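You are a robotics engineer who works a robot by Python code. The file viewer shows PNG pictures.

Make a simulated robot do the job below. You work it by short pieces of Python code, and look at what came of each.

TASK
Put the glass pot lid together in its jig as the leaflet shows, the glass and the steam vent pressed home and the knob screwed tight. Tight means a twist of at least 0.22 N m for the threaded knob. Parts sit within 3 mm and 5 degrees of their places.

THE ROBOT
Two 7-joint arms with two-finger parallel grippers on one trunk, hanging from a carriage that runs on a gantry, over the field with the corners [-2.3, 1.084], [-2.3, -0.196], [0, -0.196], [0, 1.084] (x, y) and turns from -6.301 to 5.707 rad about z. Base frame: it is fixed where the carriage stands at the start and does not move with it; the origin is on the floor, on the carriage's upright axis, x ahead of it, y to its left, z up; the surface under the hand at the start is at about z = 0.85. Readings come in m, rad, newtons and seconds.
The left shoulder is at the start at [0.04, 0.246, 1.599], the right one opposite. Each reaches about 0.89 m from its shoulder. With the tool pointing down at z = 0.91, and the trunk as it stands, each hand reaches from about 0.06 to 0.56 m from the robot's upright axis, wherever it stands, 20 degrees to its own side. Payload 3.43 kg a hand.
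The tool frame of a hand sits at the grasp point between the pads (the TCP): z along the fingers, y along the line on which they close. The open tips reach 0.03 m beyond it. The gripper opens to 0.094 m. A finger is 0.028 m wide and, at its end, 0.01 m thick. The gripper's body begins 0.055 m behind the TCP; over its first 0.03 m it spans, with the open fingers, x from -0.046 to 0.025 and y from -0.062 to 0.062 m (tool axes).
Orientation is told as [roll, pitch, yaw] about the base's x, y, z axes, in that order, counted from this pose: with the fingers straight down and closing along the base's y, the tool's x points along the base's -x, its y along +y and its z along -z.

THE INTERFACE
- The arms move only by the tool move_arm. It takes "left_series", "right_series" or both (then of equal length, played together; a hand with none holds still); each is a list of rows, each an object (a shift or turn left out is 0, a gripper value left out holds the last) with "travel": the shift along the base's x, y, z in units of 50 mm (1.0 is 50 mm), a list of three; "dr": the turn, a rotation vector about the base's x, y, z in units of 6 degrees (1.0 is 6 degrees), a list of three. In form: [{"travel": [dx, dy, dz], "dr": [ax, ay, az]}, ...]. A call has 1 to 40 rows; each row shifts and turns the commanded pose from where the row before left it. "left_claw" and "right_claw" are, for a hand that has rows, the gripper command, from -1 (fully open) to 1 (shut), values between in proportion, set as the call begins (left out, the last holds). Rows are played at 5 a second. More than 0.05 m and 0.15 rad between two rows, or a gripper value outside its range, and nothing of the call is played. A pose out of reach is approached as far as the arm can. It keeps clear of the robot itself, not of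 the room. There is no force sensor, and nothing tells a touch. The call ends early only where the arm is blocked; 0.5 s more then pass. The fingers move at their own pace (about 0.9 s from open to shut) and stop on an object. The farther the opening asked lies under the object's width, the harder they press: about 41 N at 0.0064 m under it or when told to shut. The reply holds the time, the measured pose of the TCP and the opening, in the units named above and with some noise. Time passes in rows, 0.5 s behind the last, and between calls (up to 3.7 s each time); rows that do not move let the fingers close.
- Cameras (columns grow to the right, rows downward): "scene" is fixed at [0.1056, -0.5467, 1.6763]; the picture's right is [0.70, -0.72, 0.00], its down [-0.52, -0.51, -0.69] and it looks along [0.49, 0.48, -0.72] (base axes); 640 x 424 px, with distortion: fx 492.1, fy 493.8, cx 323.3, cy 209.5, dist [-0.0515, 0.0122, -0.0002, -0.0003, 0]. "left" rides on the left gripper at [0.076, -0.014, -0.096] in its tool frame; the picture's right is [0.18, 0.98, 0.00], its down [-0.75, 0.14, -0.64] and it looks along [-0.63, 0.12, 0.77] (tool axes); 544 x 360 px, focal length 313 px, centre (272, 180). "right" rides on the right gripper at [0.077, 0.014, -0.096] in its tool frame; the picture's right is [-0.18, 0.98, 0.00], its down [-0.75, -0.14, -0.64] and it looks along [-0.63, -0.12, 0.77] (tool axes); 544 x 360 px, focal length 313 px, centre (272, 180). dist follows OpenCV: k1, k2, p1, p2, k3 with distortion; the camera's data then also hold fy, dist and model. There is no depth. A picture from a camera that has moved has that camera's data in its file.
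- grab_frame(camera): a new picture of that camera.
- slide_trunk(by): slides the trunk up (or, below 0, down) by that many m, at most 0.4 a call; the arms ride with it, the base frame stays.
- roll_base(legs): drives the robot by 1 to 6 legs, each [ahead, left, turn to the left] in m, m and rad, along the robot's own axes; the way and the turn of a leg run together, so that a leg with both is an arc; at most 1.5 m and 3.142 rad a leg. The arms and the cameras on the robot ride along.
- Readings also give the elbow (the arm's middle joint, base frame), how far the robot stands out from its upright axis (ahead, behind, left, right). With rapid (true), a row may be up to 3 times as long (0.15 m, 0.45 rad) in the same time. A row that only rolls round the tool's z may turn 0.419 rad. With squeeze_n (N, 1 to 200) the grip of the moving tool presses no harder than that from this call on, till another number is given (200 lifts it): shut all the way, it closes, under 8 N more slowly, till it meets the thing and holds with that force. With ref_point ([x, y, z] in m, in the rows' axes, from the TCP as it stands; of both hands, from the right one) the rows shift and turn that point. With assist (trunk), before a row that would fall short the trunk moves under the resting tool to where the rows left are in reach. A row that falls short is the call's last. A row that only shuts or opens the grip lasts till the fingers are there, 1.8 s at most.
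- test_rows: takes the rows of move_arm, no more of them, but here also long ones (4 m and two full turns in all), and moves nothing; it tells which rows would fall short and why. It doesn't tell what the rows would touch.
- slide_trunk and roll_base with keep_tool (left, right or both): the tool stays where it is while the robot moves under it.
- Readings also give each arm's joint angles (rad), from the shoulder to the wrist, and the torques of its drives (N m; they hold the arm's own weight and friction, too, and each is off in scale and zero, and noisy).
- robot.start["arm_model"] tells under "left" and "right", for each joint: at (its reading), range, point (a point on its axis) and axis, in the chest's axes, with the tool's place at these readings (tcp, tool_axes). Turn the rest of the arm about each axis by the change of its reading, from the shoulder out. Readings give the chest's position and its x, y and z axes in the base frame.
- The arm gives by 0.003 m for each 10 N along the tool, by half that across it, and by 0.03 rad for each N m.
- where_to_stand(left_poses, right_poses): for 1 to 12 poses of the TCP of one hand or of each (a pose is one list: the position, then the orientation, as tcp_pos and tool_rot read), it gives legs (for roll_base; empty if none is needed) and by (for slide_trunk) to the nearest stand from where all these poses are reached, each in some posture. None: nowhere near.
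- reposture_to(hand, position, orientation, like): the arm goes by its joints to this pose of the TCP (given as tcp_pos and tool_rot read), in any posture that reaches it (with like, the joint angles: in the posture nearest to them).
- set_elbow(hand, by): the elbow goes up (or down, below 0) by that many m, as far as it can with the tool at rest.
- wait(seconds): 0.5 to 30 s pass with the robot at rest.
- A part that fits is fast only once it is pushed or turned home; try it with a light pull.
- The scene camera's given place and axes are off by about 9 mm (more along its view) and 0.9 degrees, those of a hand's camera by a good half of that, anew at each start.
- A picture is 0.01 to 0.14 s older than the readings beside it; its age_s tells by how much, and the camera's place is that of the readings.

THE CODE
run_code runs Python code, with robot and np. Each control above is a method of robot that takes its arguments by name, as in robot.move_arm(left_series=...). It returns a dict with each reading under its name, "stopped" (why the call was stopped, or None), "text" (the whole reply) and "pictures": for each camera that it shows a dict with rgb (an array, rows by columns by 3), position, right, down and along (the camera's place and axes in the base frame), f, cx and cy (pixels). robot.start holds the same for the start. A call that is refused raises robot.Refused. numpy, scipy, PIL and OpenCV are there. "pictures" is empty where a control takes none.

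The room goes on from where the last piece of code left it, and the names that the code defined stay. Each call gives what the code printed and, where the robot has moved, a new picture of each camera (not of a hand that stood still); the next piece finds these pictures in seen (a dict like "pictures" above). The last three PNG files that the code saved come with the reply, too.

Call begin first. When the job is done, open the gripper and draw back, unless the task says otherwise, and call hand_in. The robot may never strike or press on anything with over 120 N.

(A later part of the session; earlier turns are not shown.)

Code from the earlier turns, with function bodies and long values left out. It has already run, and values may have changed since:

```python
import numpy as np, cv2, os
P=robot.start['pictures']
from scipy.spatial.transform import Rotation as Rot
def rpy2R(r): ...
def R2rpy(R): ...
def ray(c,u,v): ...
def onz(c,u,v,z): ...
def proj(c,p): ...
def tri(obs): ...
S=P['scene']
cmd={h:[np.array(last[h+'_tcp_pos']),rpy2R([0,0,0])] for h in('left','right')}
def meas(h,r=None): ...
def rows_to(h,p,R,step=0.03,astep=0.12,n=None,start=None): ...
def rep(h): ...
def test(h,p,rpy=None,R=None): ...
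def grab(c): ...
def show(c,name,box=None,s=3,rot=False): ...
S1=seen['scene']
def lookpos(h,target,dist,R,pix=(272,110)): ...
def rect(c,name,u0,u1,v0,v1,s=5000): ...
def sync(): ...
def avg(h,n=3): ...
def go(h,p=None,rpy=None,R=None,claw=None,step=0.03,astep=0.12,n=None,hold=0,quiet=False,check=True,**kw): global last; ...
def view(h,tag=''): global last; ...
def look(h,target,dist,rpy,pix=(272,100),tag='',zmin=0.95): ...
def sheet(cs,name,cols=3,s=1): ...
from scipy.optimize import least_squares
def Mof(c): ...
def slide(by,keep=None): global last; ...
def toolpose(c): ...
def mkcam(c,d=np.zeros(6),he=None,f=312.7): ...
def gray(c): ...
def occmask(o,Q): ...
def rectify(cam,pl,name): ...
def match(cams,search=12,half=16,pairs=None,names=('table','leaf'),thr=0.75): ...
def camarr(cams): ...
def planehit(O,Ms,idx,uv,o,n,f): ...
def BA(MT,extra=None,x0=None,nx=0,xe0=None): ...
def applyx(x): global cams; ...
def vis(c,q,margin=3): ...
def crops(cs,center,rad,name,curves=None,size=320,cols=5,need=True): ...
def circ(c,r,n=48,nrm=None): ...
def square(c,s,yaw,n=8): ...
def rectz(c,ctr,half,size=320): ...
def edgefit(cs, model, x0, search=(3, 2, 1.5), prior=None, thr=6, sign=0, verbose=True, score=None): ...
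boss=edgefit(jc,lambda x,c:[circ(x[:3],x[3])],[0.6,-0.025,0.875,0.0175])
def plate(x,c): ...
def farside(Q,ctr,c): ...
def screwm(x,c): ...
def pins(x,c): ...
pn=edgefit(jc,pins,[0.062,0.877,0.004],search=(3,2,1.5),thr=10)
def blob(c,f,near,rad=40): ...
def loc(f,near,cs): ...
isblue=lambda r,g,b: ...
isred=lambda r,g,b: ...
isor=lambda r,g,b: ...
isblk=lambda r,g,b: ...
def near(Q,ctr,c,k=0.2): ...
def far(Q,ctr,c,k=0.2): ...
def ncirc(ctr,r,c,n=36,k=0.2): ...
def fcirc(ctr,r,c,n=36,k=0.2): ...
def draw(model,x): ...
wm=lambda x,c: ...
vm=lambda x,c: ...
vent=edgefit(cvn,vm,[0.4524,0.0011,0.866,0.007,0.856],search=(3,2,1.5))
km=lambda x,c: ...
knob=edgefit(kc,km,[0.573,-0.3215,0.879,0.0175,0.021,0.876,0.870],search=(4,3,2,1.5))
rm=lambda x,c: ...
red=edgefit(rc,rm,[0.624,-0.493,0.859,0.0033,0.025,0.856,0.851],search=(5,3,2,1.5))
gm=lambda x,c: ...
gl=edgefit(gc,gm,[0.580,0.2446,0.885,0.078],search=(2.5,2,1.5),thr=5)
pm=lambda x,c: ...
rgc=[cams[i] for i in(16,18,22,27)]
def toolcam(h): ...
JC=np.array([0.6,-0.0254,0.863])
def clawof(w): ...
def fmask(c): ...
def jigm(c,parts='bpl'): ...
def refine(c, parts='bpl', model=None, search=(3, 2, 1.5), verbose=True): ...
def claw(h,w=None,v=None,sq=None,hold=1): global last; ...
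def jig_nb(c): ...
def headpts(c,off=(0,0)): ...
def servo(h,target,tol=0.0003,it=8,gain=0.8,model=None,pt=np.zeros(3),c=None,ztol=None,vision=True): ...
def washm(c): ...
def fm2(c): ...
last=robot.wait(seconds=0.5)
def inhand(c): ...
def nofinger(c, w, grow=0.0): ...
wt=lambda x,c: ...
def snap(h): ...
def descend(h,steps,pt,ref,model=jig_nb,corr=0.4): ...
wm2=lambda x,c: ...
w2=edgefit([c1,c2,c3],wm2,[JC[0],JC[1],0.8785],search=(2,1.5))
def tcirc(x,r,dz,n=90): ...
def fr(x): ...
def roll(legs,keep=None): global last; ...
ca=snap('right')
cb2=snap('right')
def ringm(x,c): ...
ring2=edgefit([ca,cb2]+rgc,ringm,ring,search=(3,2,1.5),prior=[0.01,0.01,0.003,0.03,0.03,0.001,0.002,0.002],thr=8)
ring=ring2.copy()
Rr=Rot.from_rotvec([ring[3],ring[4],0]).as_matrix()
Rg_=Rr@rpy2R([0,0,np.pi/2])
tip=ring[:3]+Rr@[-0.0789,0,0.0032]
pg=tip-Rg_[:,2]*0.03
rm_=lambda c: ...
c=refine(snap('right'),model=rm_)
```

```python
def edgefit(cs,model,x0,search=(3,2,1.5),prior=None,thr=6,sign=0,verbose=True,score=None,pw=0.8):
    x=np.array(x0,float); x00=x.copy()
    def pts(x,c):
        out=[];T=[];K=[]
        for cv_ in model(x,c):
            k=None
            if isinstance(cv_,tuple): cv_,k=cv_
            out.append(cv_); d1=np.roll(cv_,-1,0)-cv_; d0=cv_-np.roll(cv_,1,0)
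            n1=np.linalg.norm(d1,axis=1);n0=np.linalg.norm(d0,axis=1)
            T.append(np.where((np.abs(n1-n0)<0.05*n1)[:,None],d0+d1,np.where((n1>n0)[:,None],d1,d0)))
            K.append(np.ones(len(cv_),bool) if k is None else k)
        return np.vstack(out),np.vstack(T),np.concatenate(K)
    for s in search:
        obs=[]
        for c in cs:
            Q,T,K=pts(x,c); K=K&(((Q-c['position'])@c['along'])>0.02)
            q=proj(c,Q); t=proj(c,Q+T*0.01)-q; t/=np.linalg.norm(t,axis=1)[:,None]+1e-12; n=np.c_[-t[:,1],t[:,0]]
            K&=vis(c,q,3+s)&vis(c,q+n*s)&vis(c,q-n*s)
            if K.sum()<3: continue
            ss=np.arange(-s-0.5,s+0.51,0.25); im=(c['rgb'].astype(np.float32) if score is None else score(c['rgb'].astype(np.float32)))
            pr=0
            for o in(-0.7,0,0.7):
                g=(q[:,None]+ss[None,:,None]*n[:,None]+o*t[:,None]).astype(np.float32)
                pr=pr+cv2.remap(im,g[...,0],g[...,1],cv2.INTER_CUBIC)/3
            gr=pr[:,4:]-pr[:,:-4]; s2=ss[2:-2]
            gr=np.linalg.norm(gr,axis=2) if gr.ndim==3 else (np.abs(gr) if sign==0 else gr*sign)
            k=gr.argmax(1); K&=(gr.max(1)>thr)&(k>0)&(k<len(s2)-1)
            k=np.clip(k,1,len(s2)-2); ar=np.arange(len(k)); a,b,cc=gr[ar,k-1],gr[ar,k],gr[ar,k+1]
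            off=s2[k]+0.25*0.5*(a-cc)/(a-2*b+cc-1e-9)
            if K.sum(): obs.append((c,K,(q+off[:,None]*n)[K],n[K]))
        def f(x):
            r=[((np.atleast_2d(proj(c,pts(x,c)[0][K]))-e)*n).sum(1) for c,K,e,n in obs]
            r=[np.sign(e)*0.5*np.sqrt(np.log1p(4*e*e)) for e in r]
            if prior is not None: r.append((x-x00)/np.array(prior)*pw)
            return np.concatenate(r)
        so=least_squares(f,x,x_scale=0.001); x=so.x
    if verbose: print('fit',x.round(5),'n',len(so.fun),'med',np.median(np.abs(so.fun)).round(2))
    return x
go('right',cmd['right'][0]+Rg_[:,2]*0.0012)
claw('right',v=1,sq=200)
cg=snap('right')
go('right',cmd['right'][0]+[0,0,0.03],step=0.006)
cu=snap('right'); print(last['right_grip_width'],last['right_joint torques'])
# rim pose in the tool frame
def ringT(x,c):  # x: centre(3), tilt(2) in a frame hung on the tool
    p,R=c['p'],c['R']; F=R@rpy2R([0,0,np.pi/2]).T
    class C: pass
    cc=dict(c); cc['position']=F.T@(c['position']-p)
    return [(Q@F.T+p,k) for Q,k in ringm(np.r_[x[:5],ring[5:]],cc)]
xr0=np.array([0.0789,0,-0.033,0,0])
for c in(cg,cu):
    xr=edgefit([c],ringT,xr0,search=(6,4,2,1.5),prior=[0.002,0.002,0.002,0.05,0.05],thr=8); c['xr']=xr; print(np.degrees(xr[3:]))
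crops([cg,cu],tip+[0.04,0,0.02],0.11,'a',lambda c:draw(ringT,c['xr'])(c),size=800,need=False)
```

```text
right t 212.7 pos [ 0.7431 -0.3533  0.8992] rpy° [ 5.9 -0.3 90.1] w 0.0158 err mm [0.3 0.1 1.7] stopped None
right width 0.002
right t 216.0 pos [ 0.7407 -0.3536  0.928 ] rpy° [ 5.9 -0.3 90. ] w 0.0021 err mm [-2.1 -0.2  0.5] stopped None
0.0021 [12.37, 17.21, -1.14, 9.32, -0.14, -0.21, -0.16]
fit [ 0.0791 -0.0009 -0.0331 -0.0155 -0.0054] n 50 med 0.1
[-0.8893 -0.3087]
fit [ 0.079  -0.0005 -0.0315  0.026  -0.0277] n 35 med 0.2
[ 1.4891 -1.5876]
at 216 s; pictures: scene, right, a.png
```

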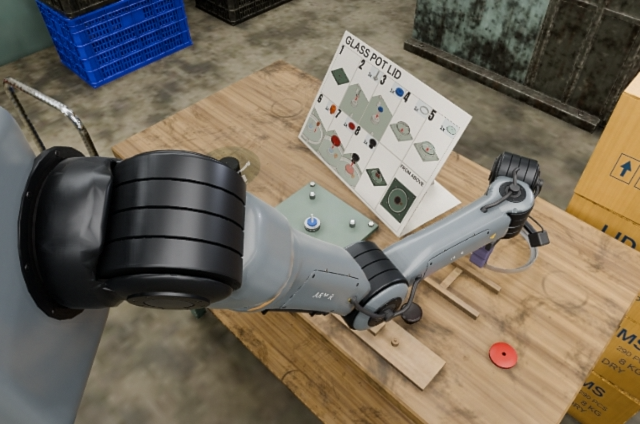

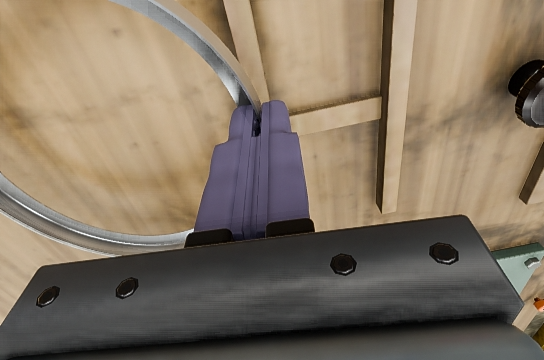

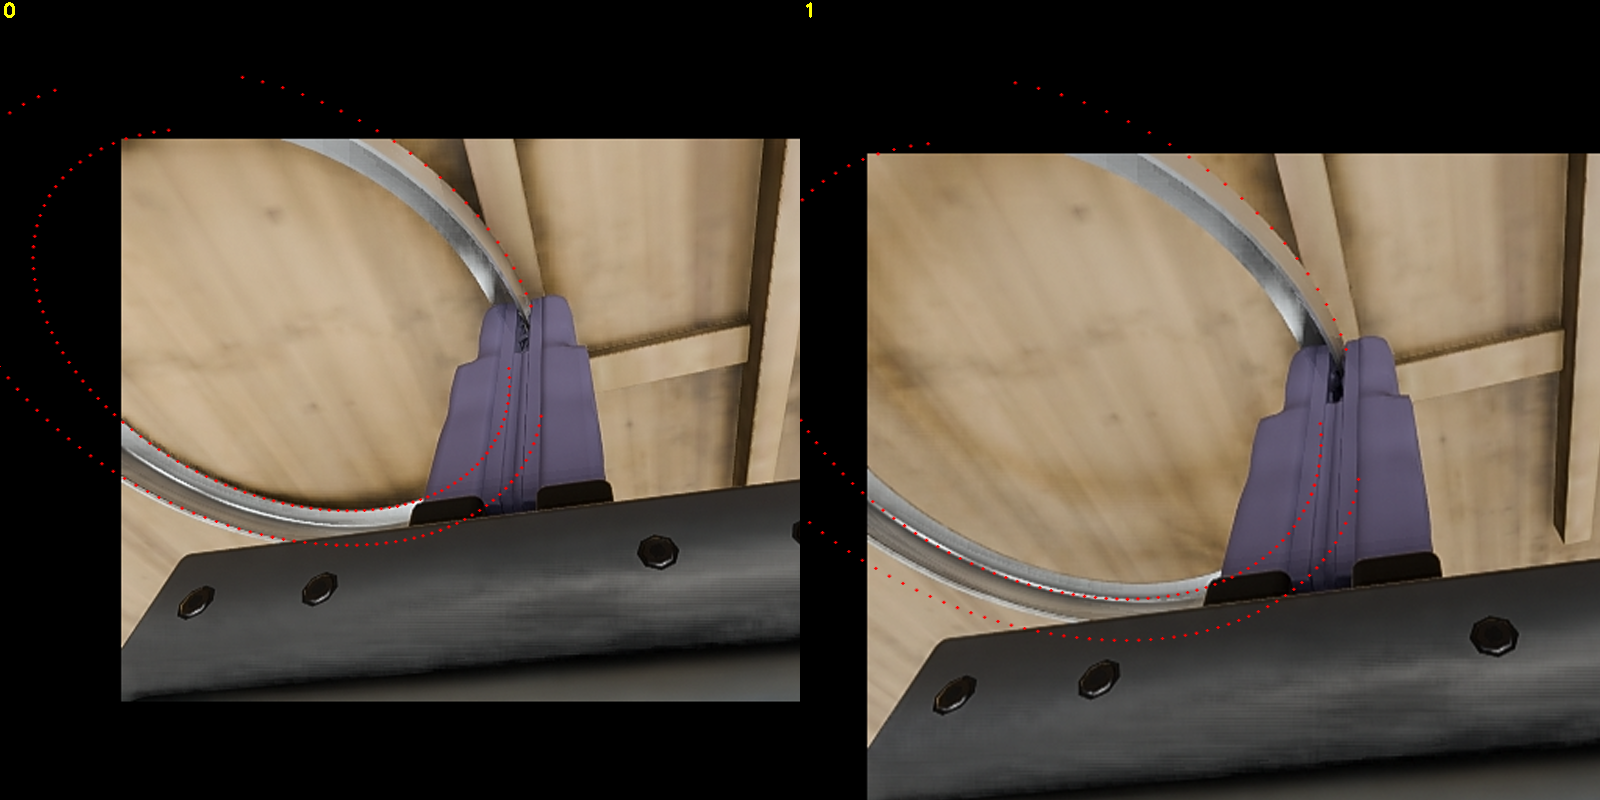

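```python
def scam(raw,x):
    M=Mof(S)@Rot.from_rotvec(x[3:6]).as_matrix(); c=dict(S); c['rgb']=raw['rgb']
    c.update(position=S['position']+x[:3],right=M[:,0],down=M[:,1],along=M[:,2],cx=S['cx']-0.5,cy=S['cy']-0.5); return c
# hand-picked points from the enlarged scene picture (crop 230,150 x6)
pp=[(230+x/6-0.5,150+y/6-0.5) for x,y in[(493,262),(253,437),(735,432),(492,628),(494,440),(143,646)]]+[(503.4,353.3)]
PW=[[JC[0]+pn[0],JC[1]+pn[0],pn[1]],[JC[0]-pn[0],JC[1]+pn[0],pn[1]],[JC[0]+pn[0],JC[1]-pn[0],pn[1]],[JC[0]-pn[0],JC[1]-pn[0],pn[1]],boss[:3],vent[:3],red[:3]]
s=least_squares(lambda x:np.r_[(proj(scam(S,x),PW)-pp).ravel(),x[:3]/0.01*0.5,x[3:]/0.015*0.5],np.zeros(6),x_scale=0.001); print(s.x,s.fun.round(1))
XS=s.x
SS=seen['scene']
c0=scam(S1,XS)
def smodel(c): return [square([JC[0],JC[1],0.863],0.208,0,25),circ(boss[:3],boss[3])]+pins(pn,c)+[circ(gl[:3],gl[3],90),circ([red[0],red[1],0.857],0.025),circ(knob[:3],0.018)]+ringm(ring,c)
Sall=P['scene']
raw=dict(rgb=None)
cS=[scam(S1,XS),scam(P['scene'],XS)]
for c in cS: c['mask']=np.ones((424,640),np.uint8); c['h']='scene'
cv2.fillPoly(cS[0]['mask'],[np.array([(0,300),(330,312),(440,265),(545,250),(640,250),(640,424),(0,424)])],0)
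cv2.fillPoly(cS[1]['mask'],[np.array([(0,300),(250,235),(345,190),(420,135),(480,150),(470,260),(460,320),(400,290),(200,350),(0,424)])],0)
curves=smodel(cS[0]); pc=cS[0]['position']
def mv(x,cc):
    Rr=Rot.from_rotvec(x[3:]).as_matrix(); f=lambda Q:(Q-pc-x[:3])@Rr+pc
    return [(f(a[0]),a[1]) if isinstance(a,tuple) else f(a) for a in curves]
dx=edgefit(cS,mv,np.zeros(6),search=(2,1.5,1.2),prior=[0.01]*3+[0.01]*3,thr=8)
Rr=Rot.from_rotvec(dx[3:]).as_matrix(); SC=dict(cS[0]); SC['position']=pc+dx[:3]
for k in('right','down','along'): SC[k]=Rr@SC[k]
SC.pop('mask')
def scene(n=2):
    c=dict(SC); c['rgb']=avg('scene',n)['rgb']; return c
sc_=scene()
xr=edgefit([cu],ringT,[0.0785,0,-0.036,0,0.04],search=(4,2,1.5),prior=[0.002,0.002,0.002,0.05,0.05],thr=8); print(np.degrees(xr[3:]))
def ringW(x,c,ct):
    d=dict(c); d['p']=ct['p']; d['R']=ct['R']; return ringT(x,d)
crops([sc_,cu],tip+[0.07,0,0.02],0.12,'a',lambda c:[a[0][a[1]] for a in ringW(xr,c,cu)],size=800,need=False)
c=dict(SC); c['rgb']=S1['rgb']; crops([c],JC+[0,0.1,0],0.28,'b',lambda c:[a[0][a[1]] if isinstance(a,tuple) else a for a in smodel(c)],size=1100,need=False)
```

```text
[-0.0057 -0.0033  0.0076 -0.0021 -0.0029  0.0045] [ 0.1  0.2 -0.3  0.1  0.  -0.3  0.2 -0.4 -0.1  0.1  0.   0.1  0.   0.2 -0.3 -0.2  0.4 -0.1 -0.1  0.2]
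fit [ 0.0053  0.0029  0.0042 -0.0035  0.0069 -0.0001] n 699 med 0.22
fit [ 0.0789 -0.0011 -0.0347 -0.0103  0.0197] n 53 med 0.2
[-0.589   1.1264]
at 216 s; pictures: a.png, b.png
```

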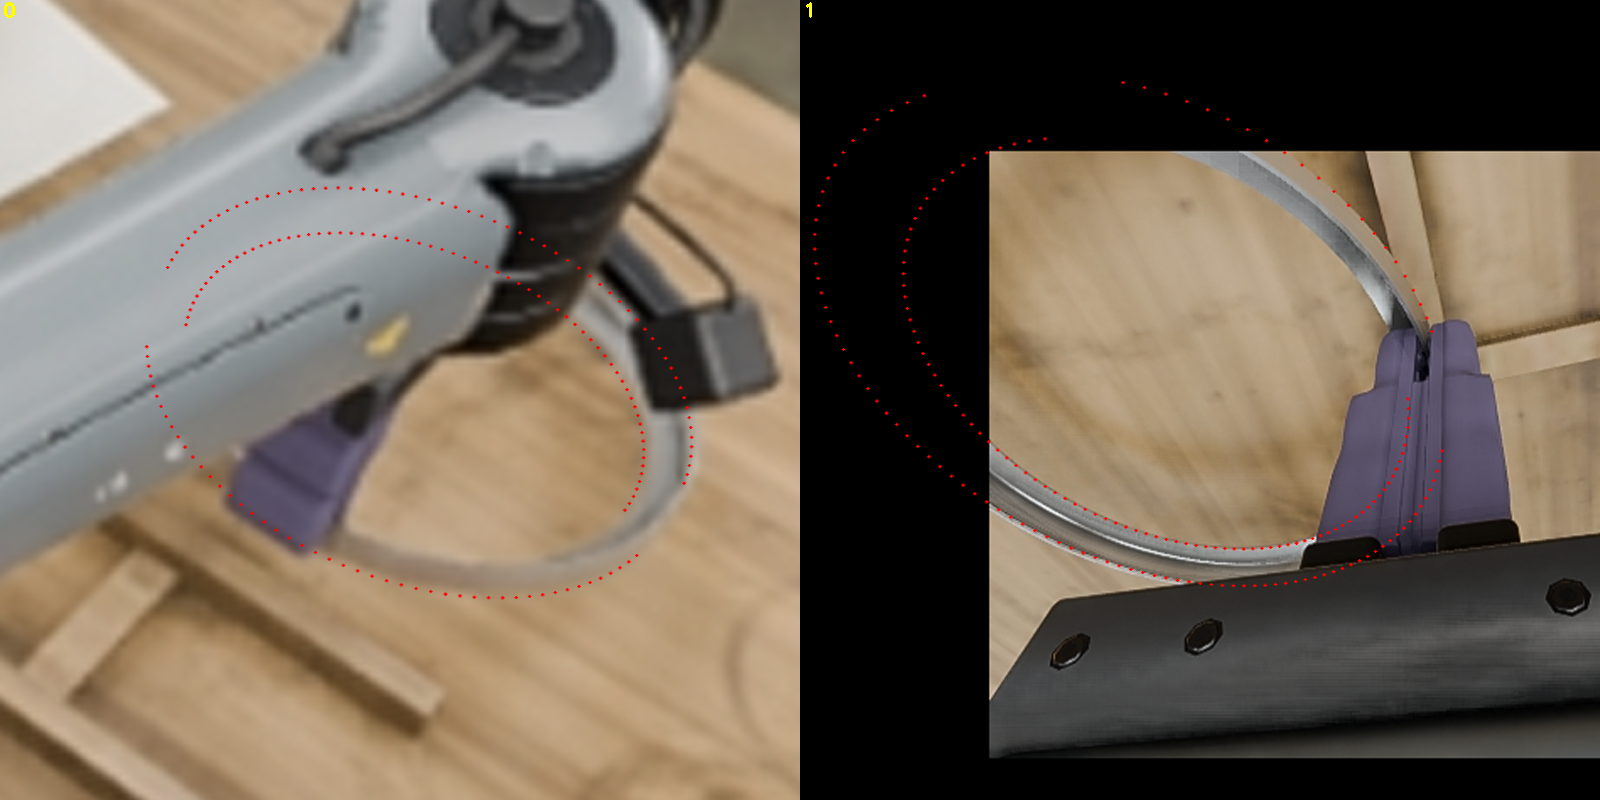

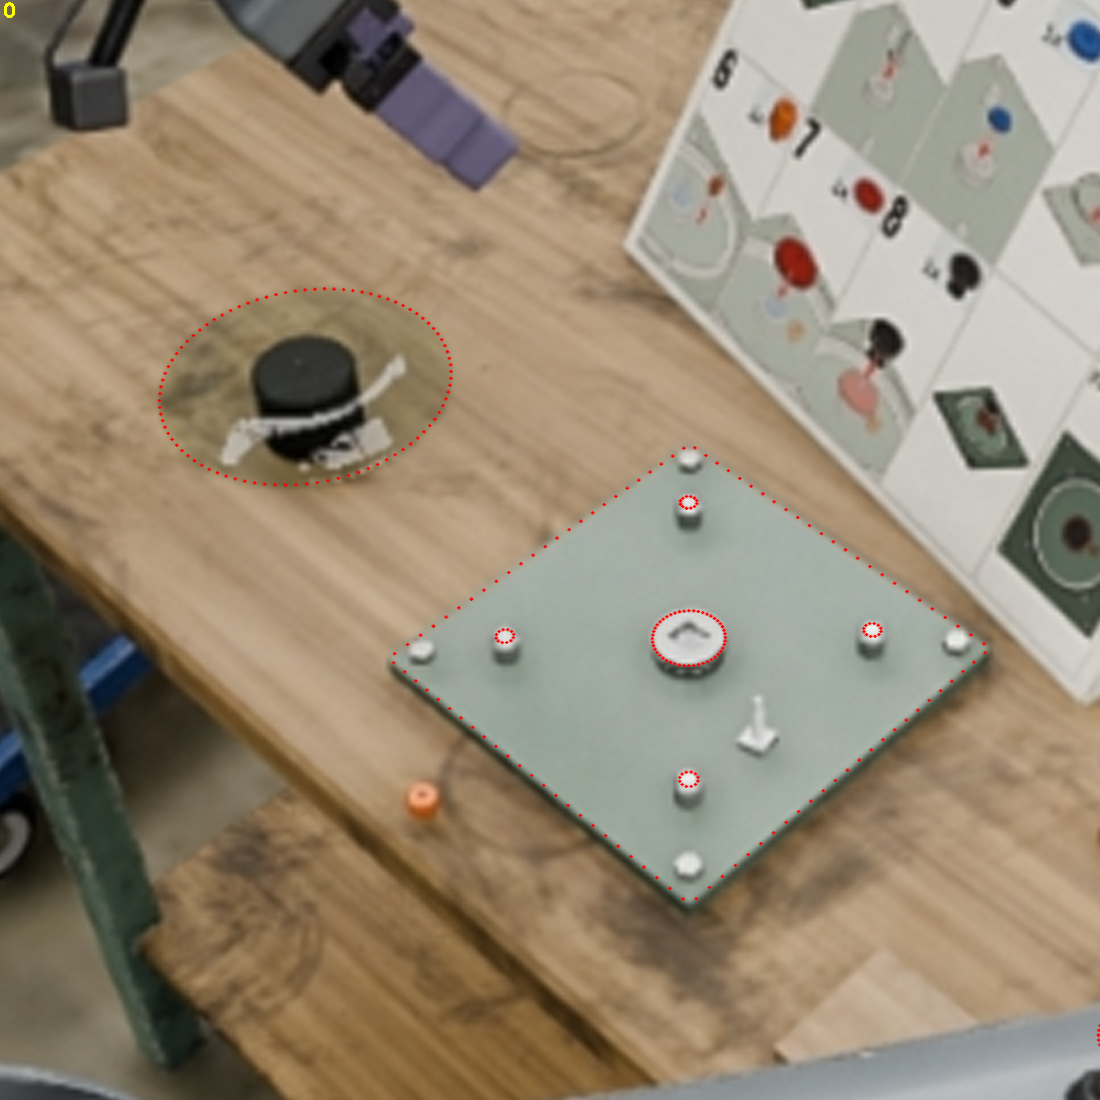

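```python
Rlev=Rot.from_rotvec([0.006,-0.02,0]).as_matrix()@rpy2R([0,0,np.pi/2])
go('right',[0.735,-0.354,0.95],R=Rlev,step=0.008,astep=0.03)
go('right',[0.63,-0.33,0.955],R=Rlev,step=0.015)
roll([[0,0,-0.78]],'right')
go('right',[0.53,-0.25,0.96],R=Rlev,step=0.015)
roll([[0,0.15,0]],'right')
go('right',[0.521,-0.0254,0.955],R=Rlev,step=0.02)
cu=snap('right'); sc_=scene(); print(last['right_grip_width'])
xr=edgefit([cu],ringT,xr,search=(4,2,1.5),prior=[0.002,0.002,0.002,0.05,0.05],thr=8); print(np.degrees(xr[3:]))
crops([sc_,cu],JC+[0,0,0.05],0.13,'a',lambda c:[a[0][a[1]] for a in ringW(xr,c,cu)],size=800,need=False)
```

```text
right t 217.7 pos [ 0.7325 -0.3559  0.9509] rpy° [-1.  -0.3 90.1] w 0.0021 err mm [-2.5 -1.9  0.9] stopped None
right t 219.7 pos [ 0.629  -0.3302  0.9551] rpy° [-1.  -0.3 90.1] w 0.0021 err mm [-1.  -0.2  0.1] stopped None
base [-0.0049, -0.1494, 0.001] chest [-0.0015, -0.1502, 1.3995] None
left [0.5474 0.183  1.0986] [  0.2 -45.2   0.3]
right [ 0.6307 -0.3286  0.9559] [-1.  -0.2 90. ]
right t 229.2 pos [ 0.5266 -0.2515  0.959 ] rpy° [-1.  -0.2 90. ] w 0.0021 err mm [-3.4 -1.5 -1. ] stopped None
base [-0.0031, 0.0038, 0.003] chest [-0.0007, 0.0013, 1.3988] None
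left [0.5474 0.3335 1.0991] [  0.2 -45.2   0.3]
right [ 0.5282 -0.2491  0.9588] [-1.  -0.2 90. ]
right t 236.1 pos [ 0.5199 -0.0266  0.9561] rpy° [-1.4 -0.3 89.8] w 0.0021 err mm [-1.1 -1.2  1.1] stopped None
0.0021
fit [ 0.0787 -0.0013 -0.035  -0.0068  0.0342] n 53 med 0.25
[-0.3873  1.9605]
at 237 s; pictures: scene, right, left, a.png
```

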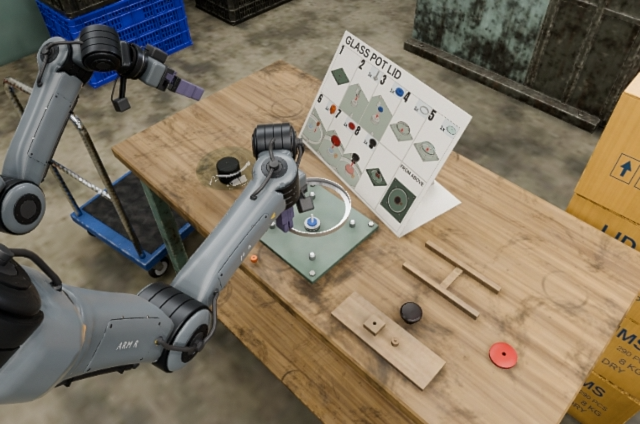

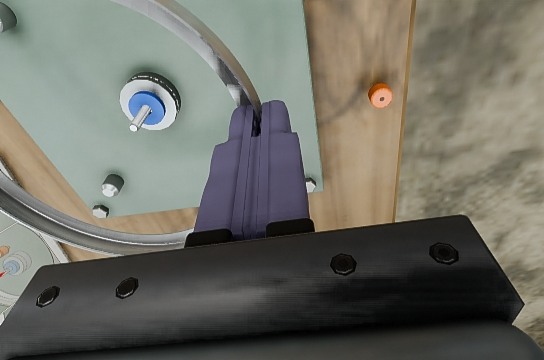

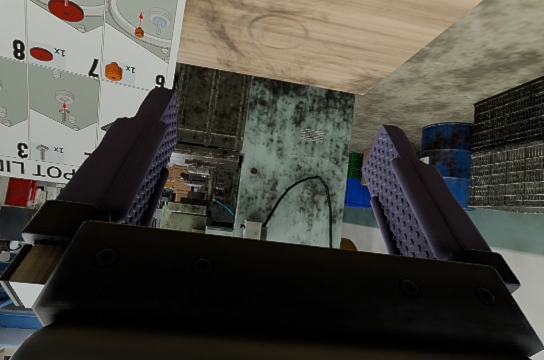

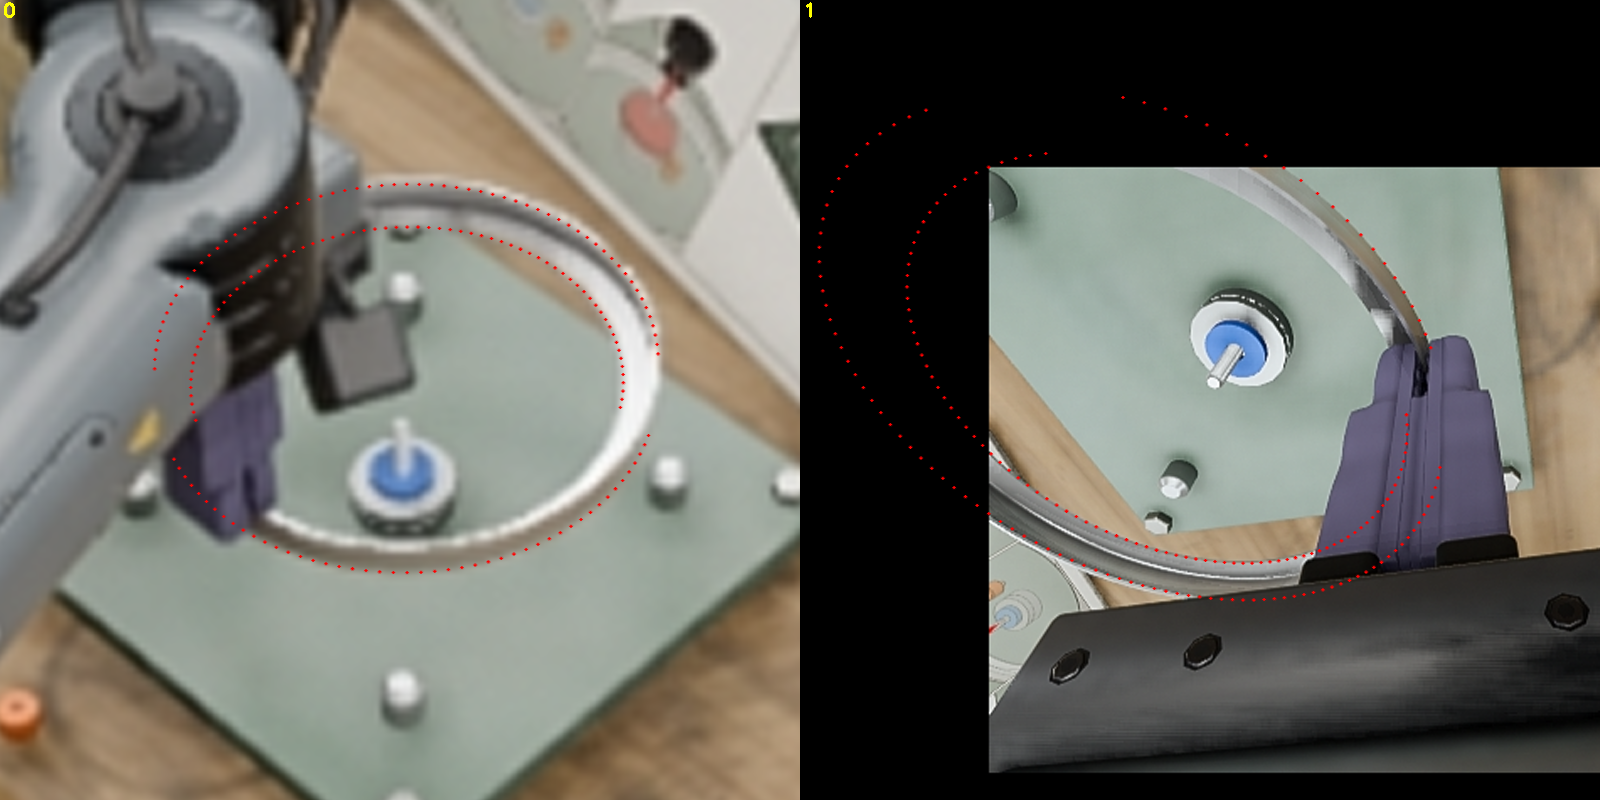

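```python
def jig2(c,bossk=True):
    out=pins(pn,c)
    Q=square([JC[0],JC[1],0.863],0.208,0.0012,30); nrm=np.repeat([[1,0,0],[0,1,0],[-1,0,0],[0,-1,0]],30,0)
    out.append((Q,((c['position']-Q)*nrm).sum(1)<-0.005))
    if bossk:
        B=circ(boss[:3],boss[3]); out.append((B,far(B,boss[:3],c,-0.2))); out.append(circ([w2[0],w2[1],0.8785],0.011,24))
    return out
go('right',[0.5215,-0.0245,0.925],R=Rlev,step=0.01)
go('left',[0.60,0.25,1.04],[0,-35,-45])
go('left',[0.62,0.12,0.99],[0,-25,-90])
def ringX(x,c): return ringm(np.r_[x[:5],ring[5:]],c)
def fitring(x0,show_=True,search=(4,2,1.5)):
    cl=refine(snap('left'),model=jig2,verbose=False); cr=refine(snap('right'),model=jig2,verbose=False); cs_=scene()
    cs_['mask']=np.ones((424,640),np.uint8); cs_['mask'][:,:308]=0
    x=edgefit([cl,cr,cs_],ringX,x0,search=search,prior=[0.003,0.003,0.003,0.05,0.05],thr=8,verbose=False)
    print('ring-JC mm',((x[:3]-JC)*1000).round(1),'tilt',np.degrees(x[3:]).round(2),'tool',cr['p'])
    if show_: crops([cl,cr,cs_],x[:3],0.11,'a',draw(ringX,x),size=540,need=False)
    return x,cl,cr
p,R=meas('right'); F=R@rpy2R([0,0,np.pi/2]).T
xw,cl,cr=fitring(np.r_[p+F@xr[:3],0,0])
```

```text
right t 237.8 pos [ 0.5215 -0.026   0.9267] rpy° [-1.4 -0.3 90. ] w 0.0021 err mm [ 0.  -1.5  1.7] stopped None
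left t 241.4 pos [0.5998 0.2497 1.0408] rpy° [ -0.4 -35.1 -45. ] w 0.0939 err mm [-0.2 -0.3  0.8] stopped None
left t 243.3 pos [0.6199 0.1194 0.9906] rpy° [ -0.1 -25.  -90. ] w 0.0939 err mm [-0.1 -0.6  0.6] stopped None
ring-JC mm [ 1.  -1.9 29.6] tilt [0.43 0.69] tool [ 0.5214 -0.026   0.9257]
at 244 s; pictures: scene, right, left, a.png
```

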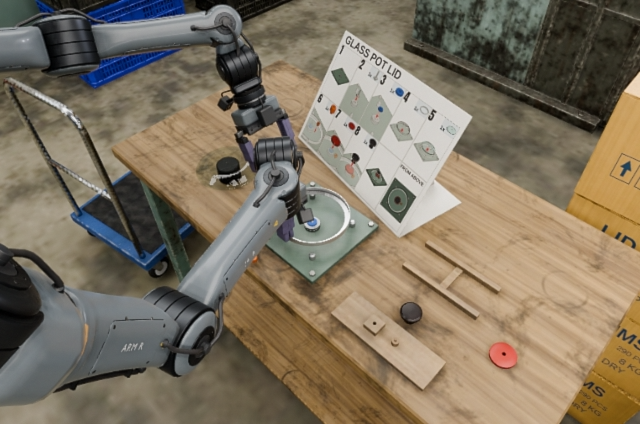

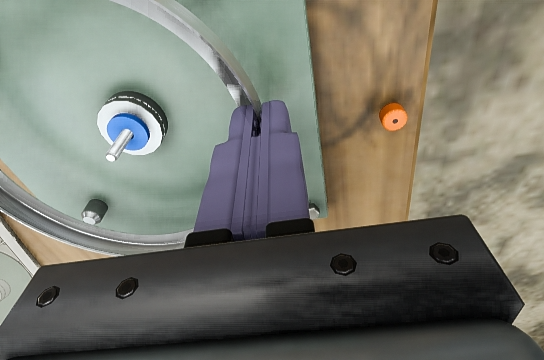

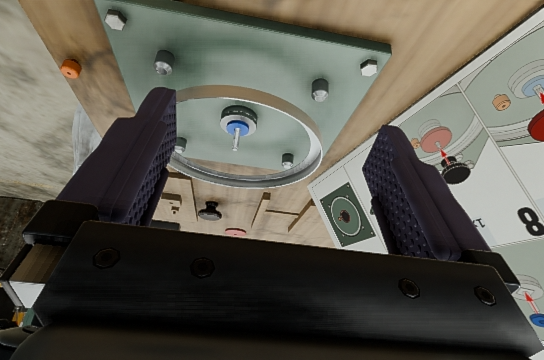

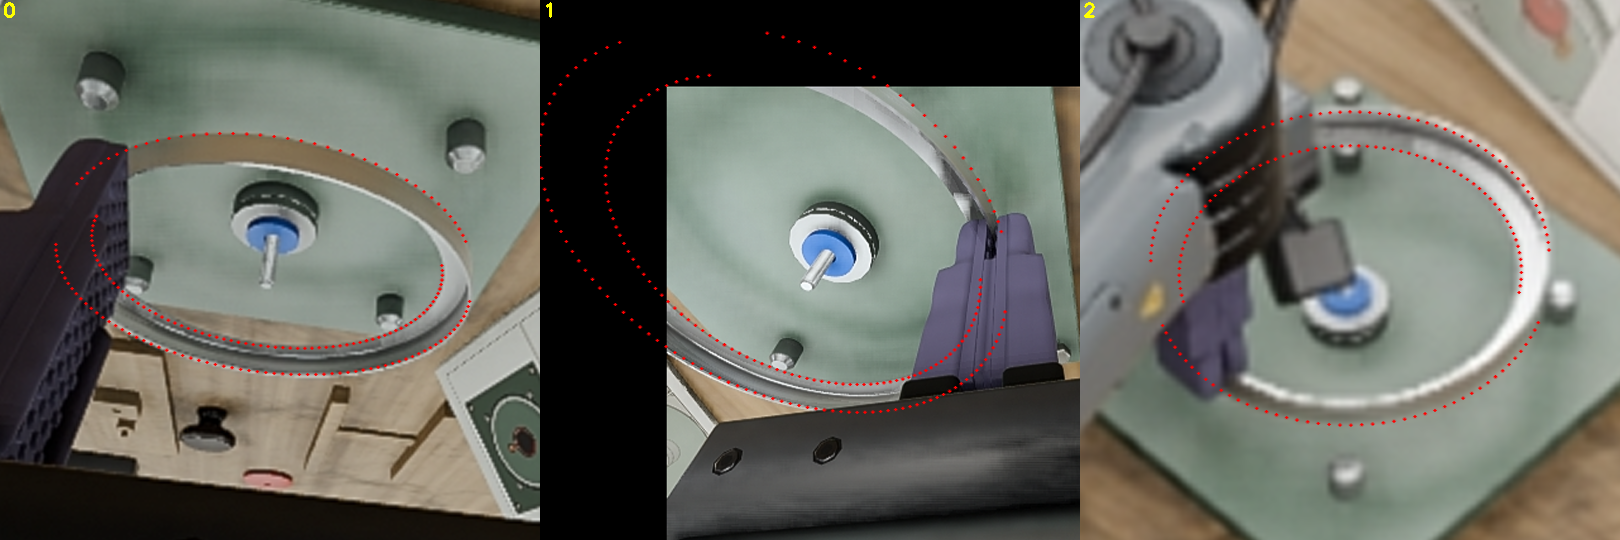

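```python
def movering(x,z,gain=1.0):
    dR=Rot.from_rotvec([-x[3]*gain,-x[4]*gain,0]).as_matrix(); p,R=cmd['right']
    tgt=x[:3]+[gain*(JC[0]-x[0]),gain*(JC[1]-x[1]),z-x[2]]
    go('right',tgt+dR@(p-x[:3]),R=dR@R,step=0.004,quiet=True)
    return np.r_[tgt,x[3:]*(1-gain)]
xw,cl,cr=fitring(movering(xw,0.880),search=(3,1.5),show_=False)
xw,cl,cr=fitring(movering(xw,0.878,0.6),search=(2,1.5))
```

```text
ring-JC mm [ 0.4 -0.3 16. ] tilt [-0.08 -0.21] tool [ 0.5203 -0.0233  0.912 ]
ring-JC mm [ 0.2  0.  15.8] tilt [-0.17 -0.11] tool [ 0.52   -0.0234  0.9118]
at 248 s; pictures: scene, right, a.png
```

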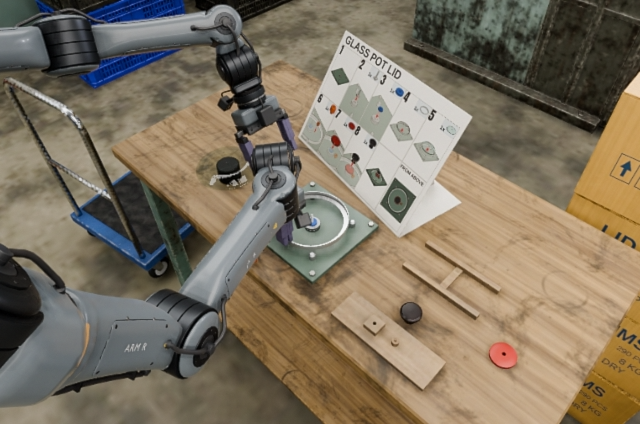

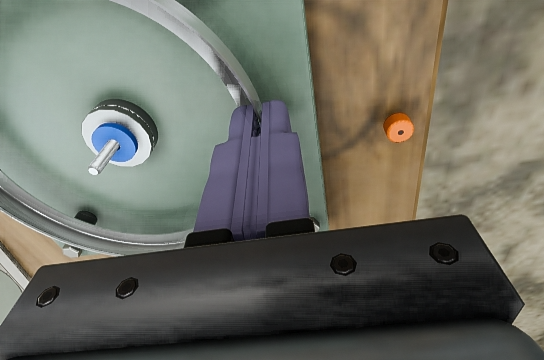

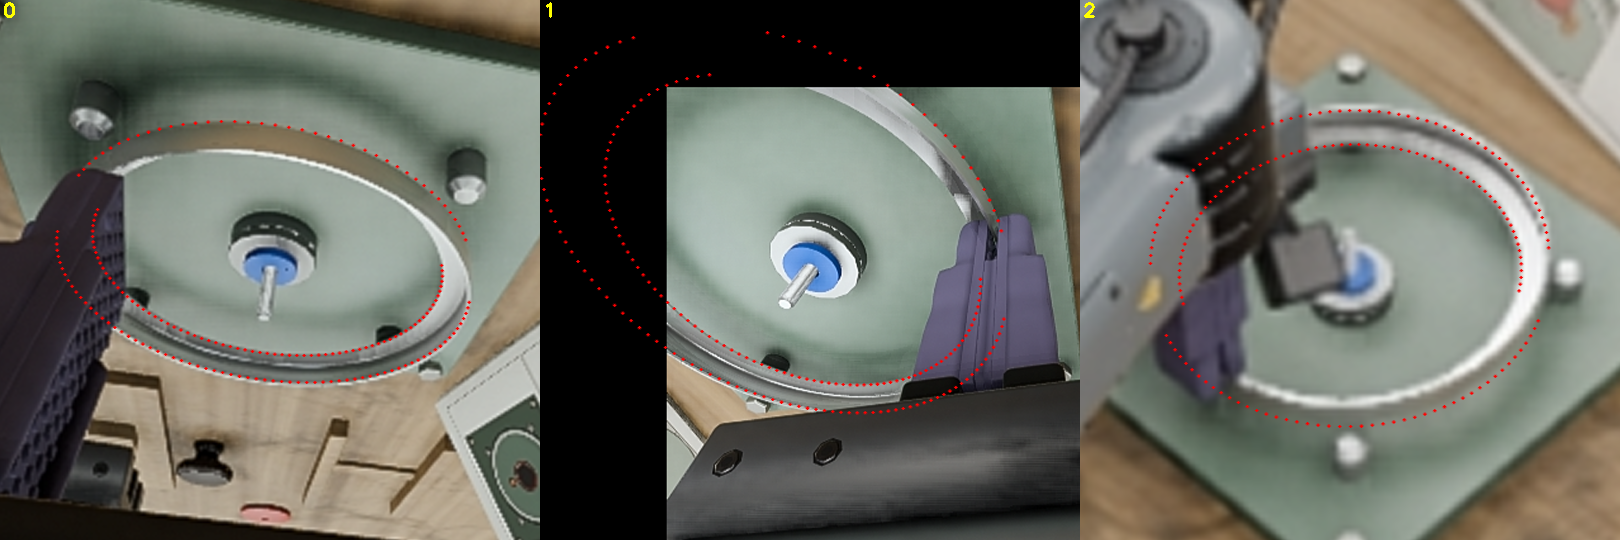

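```python
xw,cl,cr=fitring(movering(xw,0.872,0.3),search=(2,1.5),show_=False)
xw,cl,cr=fitring(movering(xw,0.866,0.3),search=(2,1.5),show_=False)
xw,cl,cr=fitring(movering(xw,0.8628,0.3),search=(2,1.5)); print(last['right_joint torques'])
```

```text
ring-JC mm [-0.   0.3  8.7] tilt [-0.32 -0.46] tool [ 0.5196 -0.0233  0.9048]
ring-JC mm [ 0.2 -0.2  2.2] tilt [ 0.14 -0.07] tool [ 0.5201 -0.0239  0.8989]
ring-JC mm [-0.3 -0.3 -0.1] tilt [ 0.25 -0.37] tool [ 0.5203 -0.0234  0.8963]
[16.54, -5.98, -0.36, 9.6, -0.05, -0.17, -0.12]
at 253 s; pictures: scene, right, a.png
```

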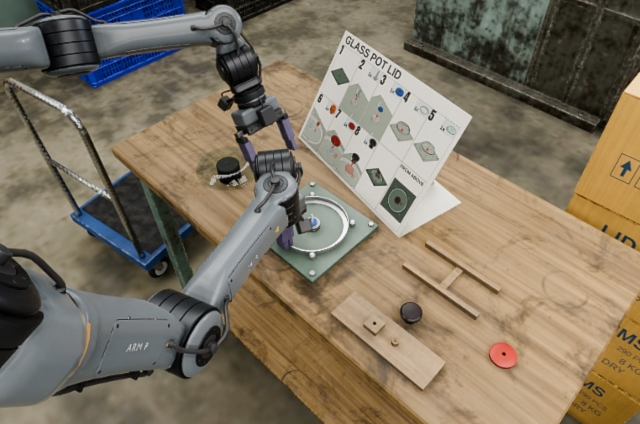

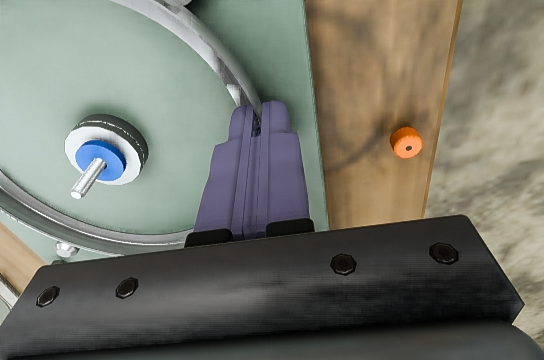

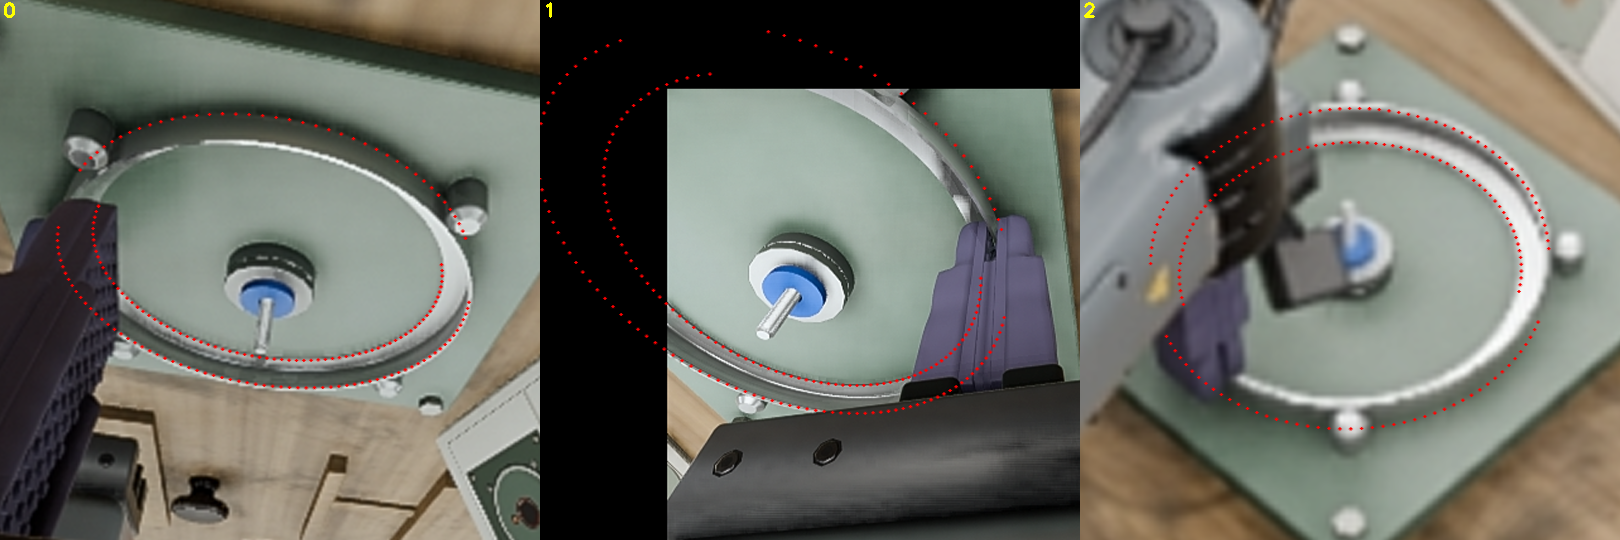

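```python
claw('right',0.012)
go('right',cmd['right'][0]+[0,0,0.05],step=0.01)
go('left',[0.60,0.25,1.04],[0,-35,-90])
RV=[]
for p,rpy in[([0.585,-0.04,0.98],[0,0,90]),([0.58,-0.03,0.98],[0,0,30]),([0.57,-0.025,0.97],[0,-10,-20])]:
    go('right',p,rpy,claw=-1); RV.append(refine(snap('right'),model=jig2))
rj=edgefit(RV,ringm,np.r_[JC,0,0,ring[5:]],search=(2,1.5),prior=[0.003,0.003,0.0005,0.005,0.005,0.002,0.002,0.002],thr=8)
crops(RV[:2],JC,0.1,'a',draw(ringm,rj),size=800,need=False)
show(RV[2],'b',(170,100,380,230),7,rot=True)
```

```text
right width 0.0121
right t 255.7 pos [ 0.5192 -0.0239  0.9476] rpy° [-1.4 -0.1 90.1] w 0.0121 err mm [-0.7 -1.6  1.5] stopped None
left t 257.1 pos [0.6014 0.2504 1.041 ] rpy° [  0.  -35.1 -89.7] w 0.0939 err mm [1.4 0.4 1. ] stopped None
right t 258.4 pos [ 0.5859 -0.0423  0.9801] rpy° [ 0.   0.2 90. ] w 0.094 err mm [ 0.9 -2.3  0.1] stopped None
right refine d [-0.11  0.01  0.16  0.45  0.05  0.01] tool [ 0.5845 -0.042   0.9805] [ 0.02  0.06 89.9 ] vs cmd [-0.48 -1.95  0.49]
right t 261.0 pos [ 0.5788 -0.0321  0.9812] rpy° [ 0.1 -0.1 29.8] w 0.094 err mm [-1.2 -2.1  1.2] stopped None
right refine d [-0.02 -0.01  0.06  0.41  0.01  0.23] tool [ 0.5795 -0.0316  0.9807] [ 0.1  -0.01 29.92] vs cmd [-0.52 -1.64  0.69]
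right t 263.6 pos [ 0.5699 -0.0266  0.9711] rpy° [  0.1 -10.  -20.4] w 0.094 err mm [-0.1 -1.6  1.1] stopped None
right refine d [ 0.14 -0.18  0.57 -0.28  0.03  0.12] tool [ 0.5692 -0.0269  0.971 ] [ -0.03  -9.89 -20.22] vs cmd [-0.83 -1.9   0.99]
fit [ 0.5999 -0.0246  0.8622 -0.0021 -0.0027  0.0809  0.0106  0.0698] n 462 med 0.15
at 264 s; pictures: scene, right, left, a.png, b.png
```

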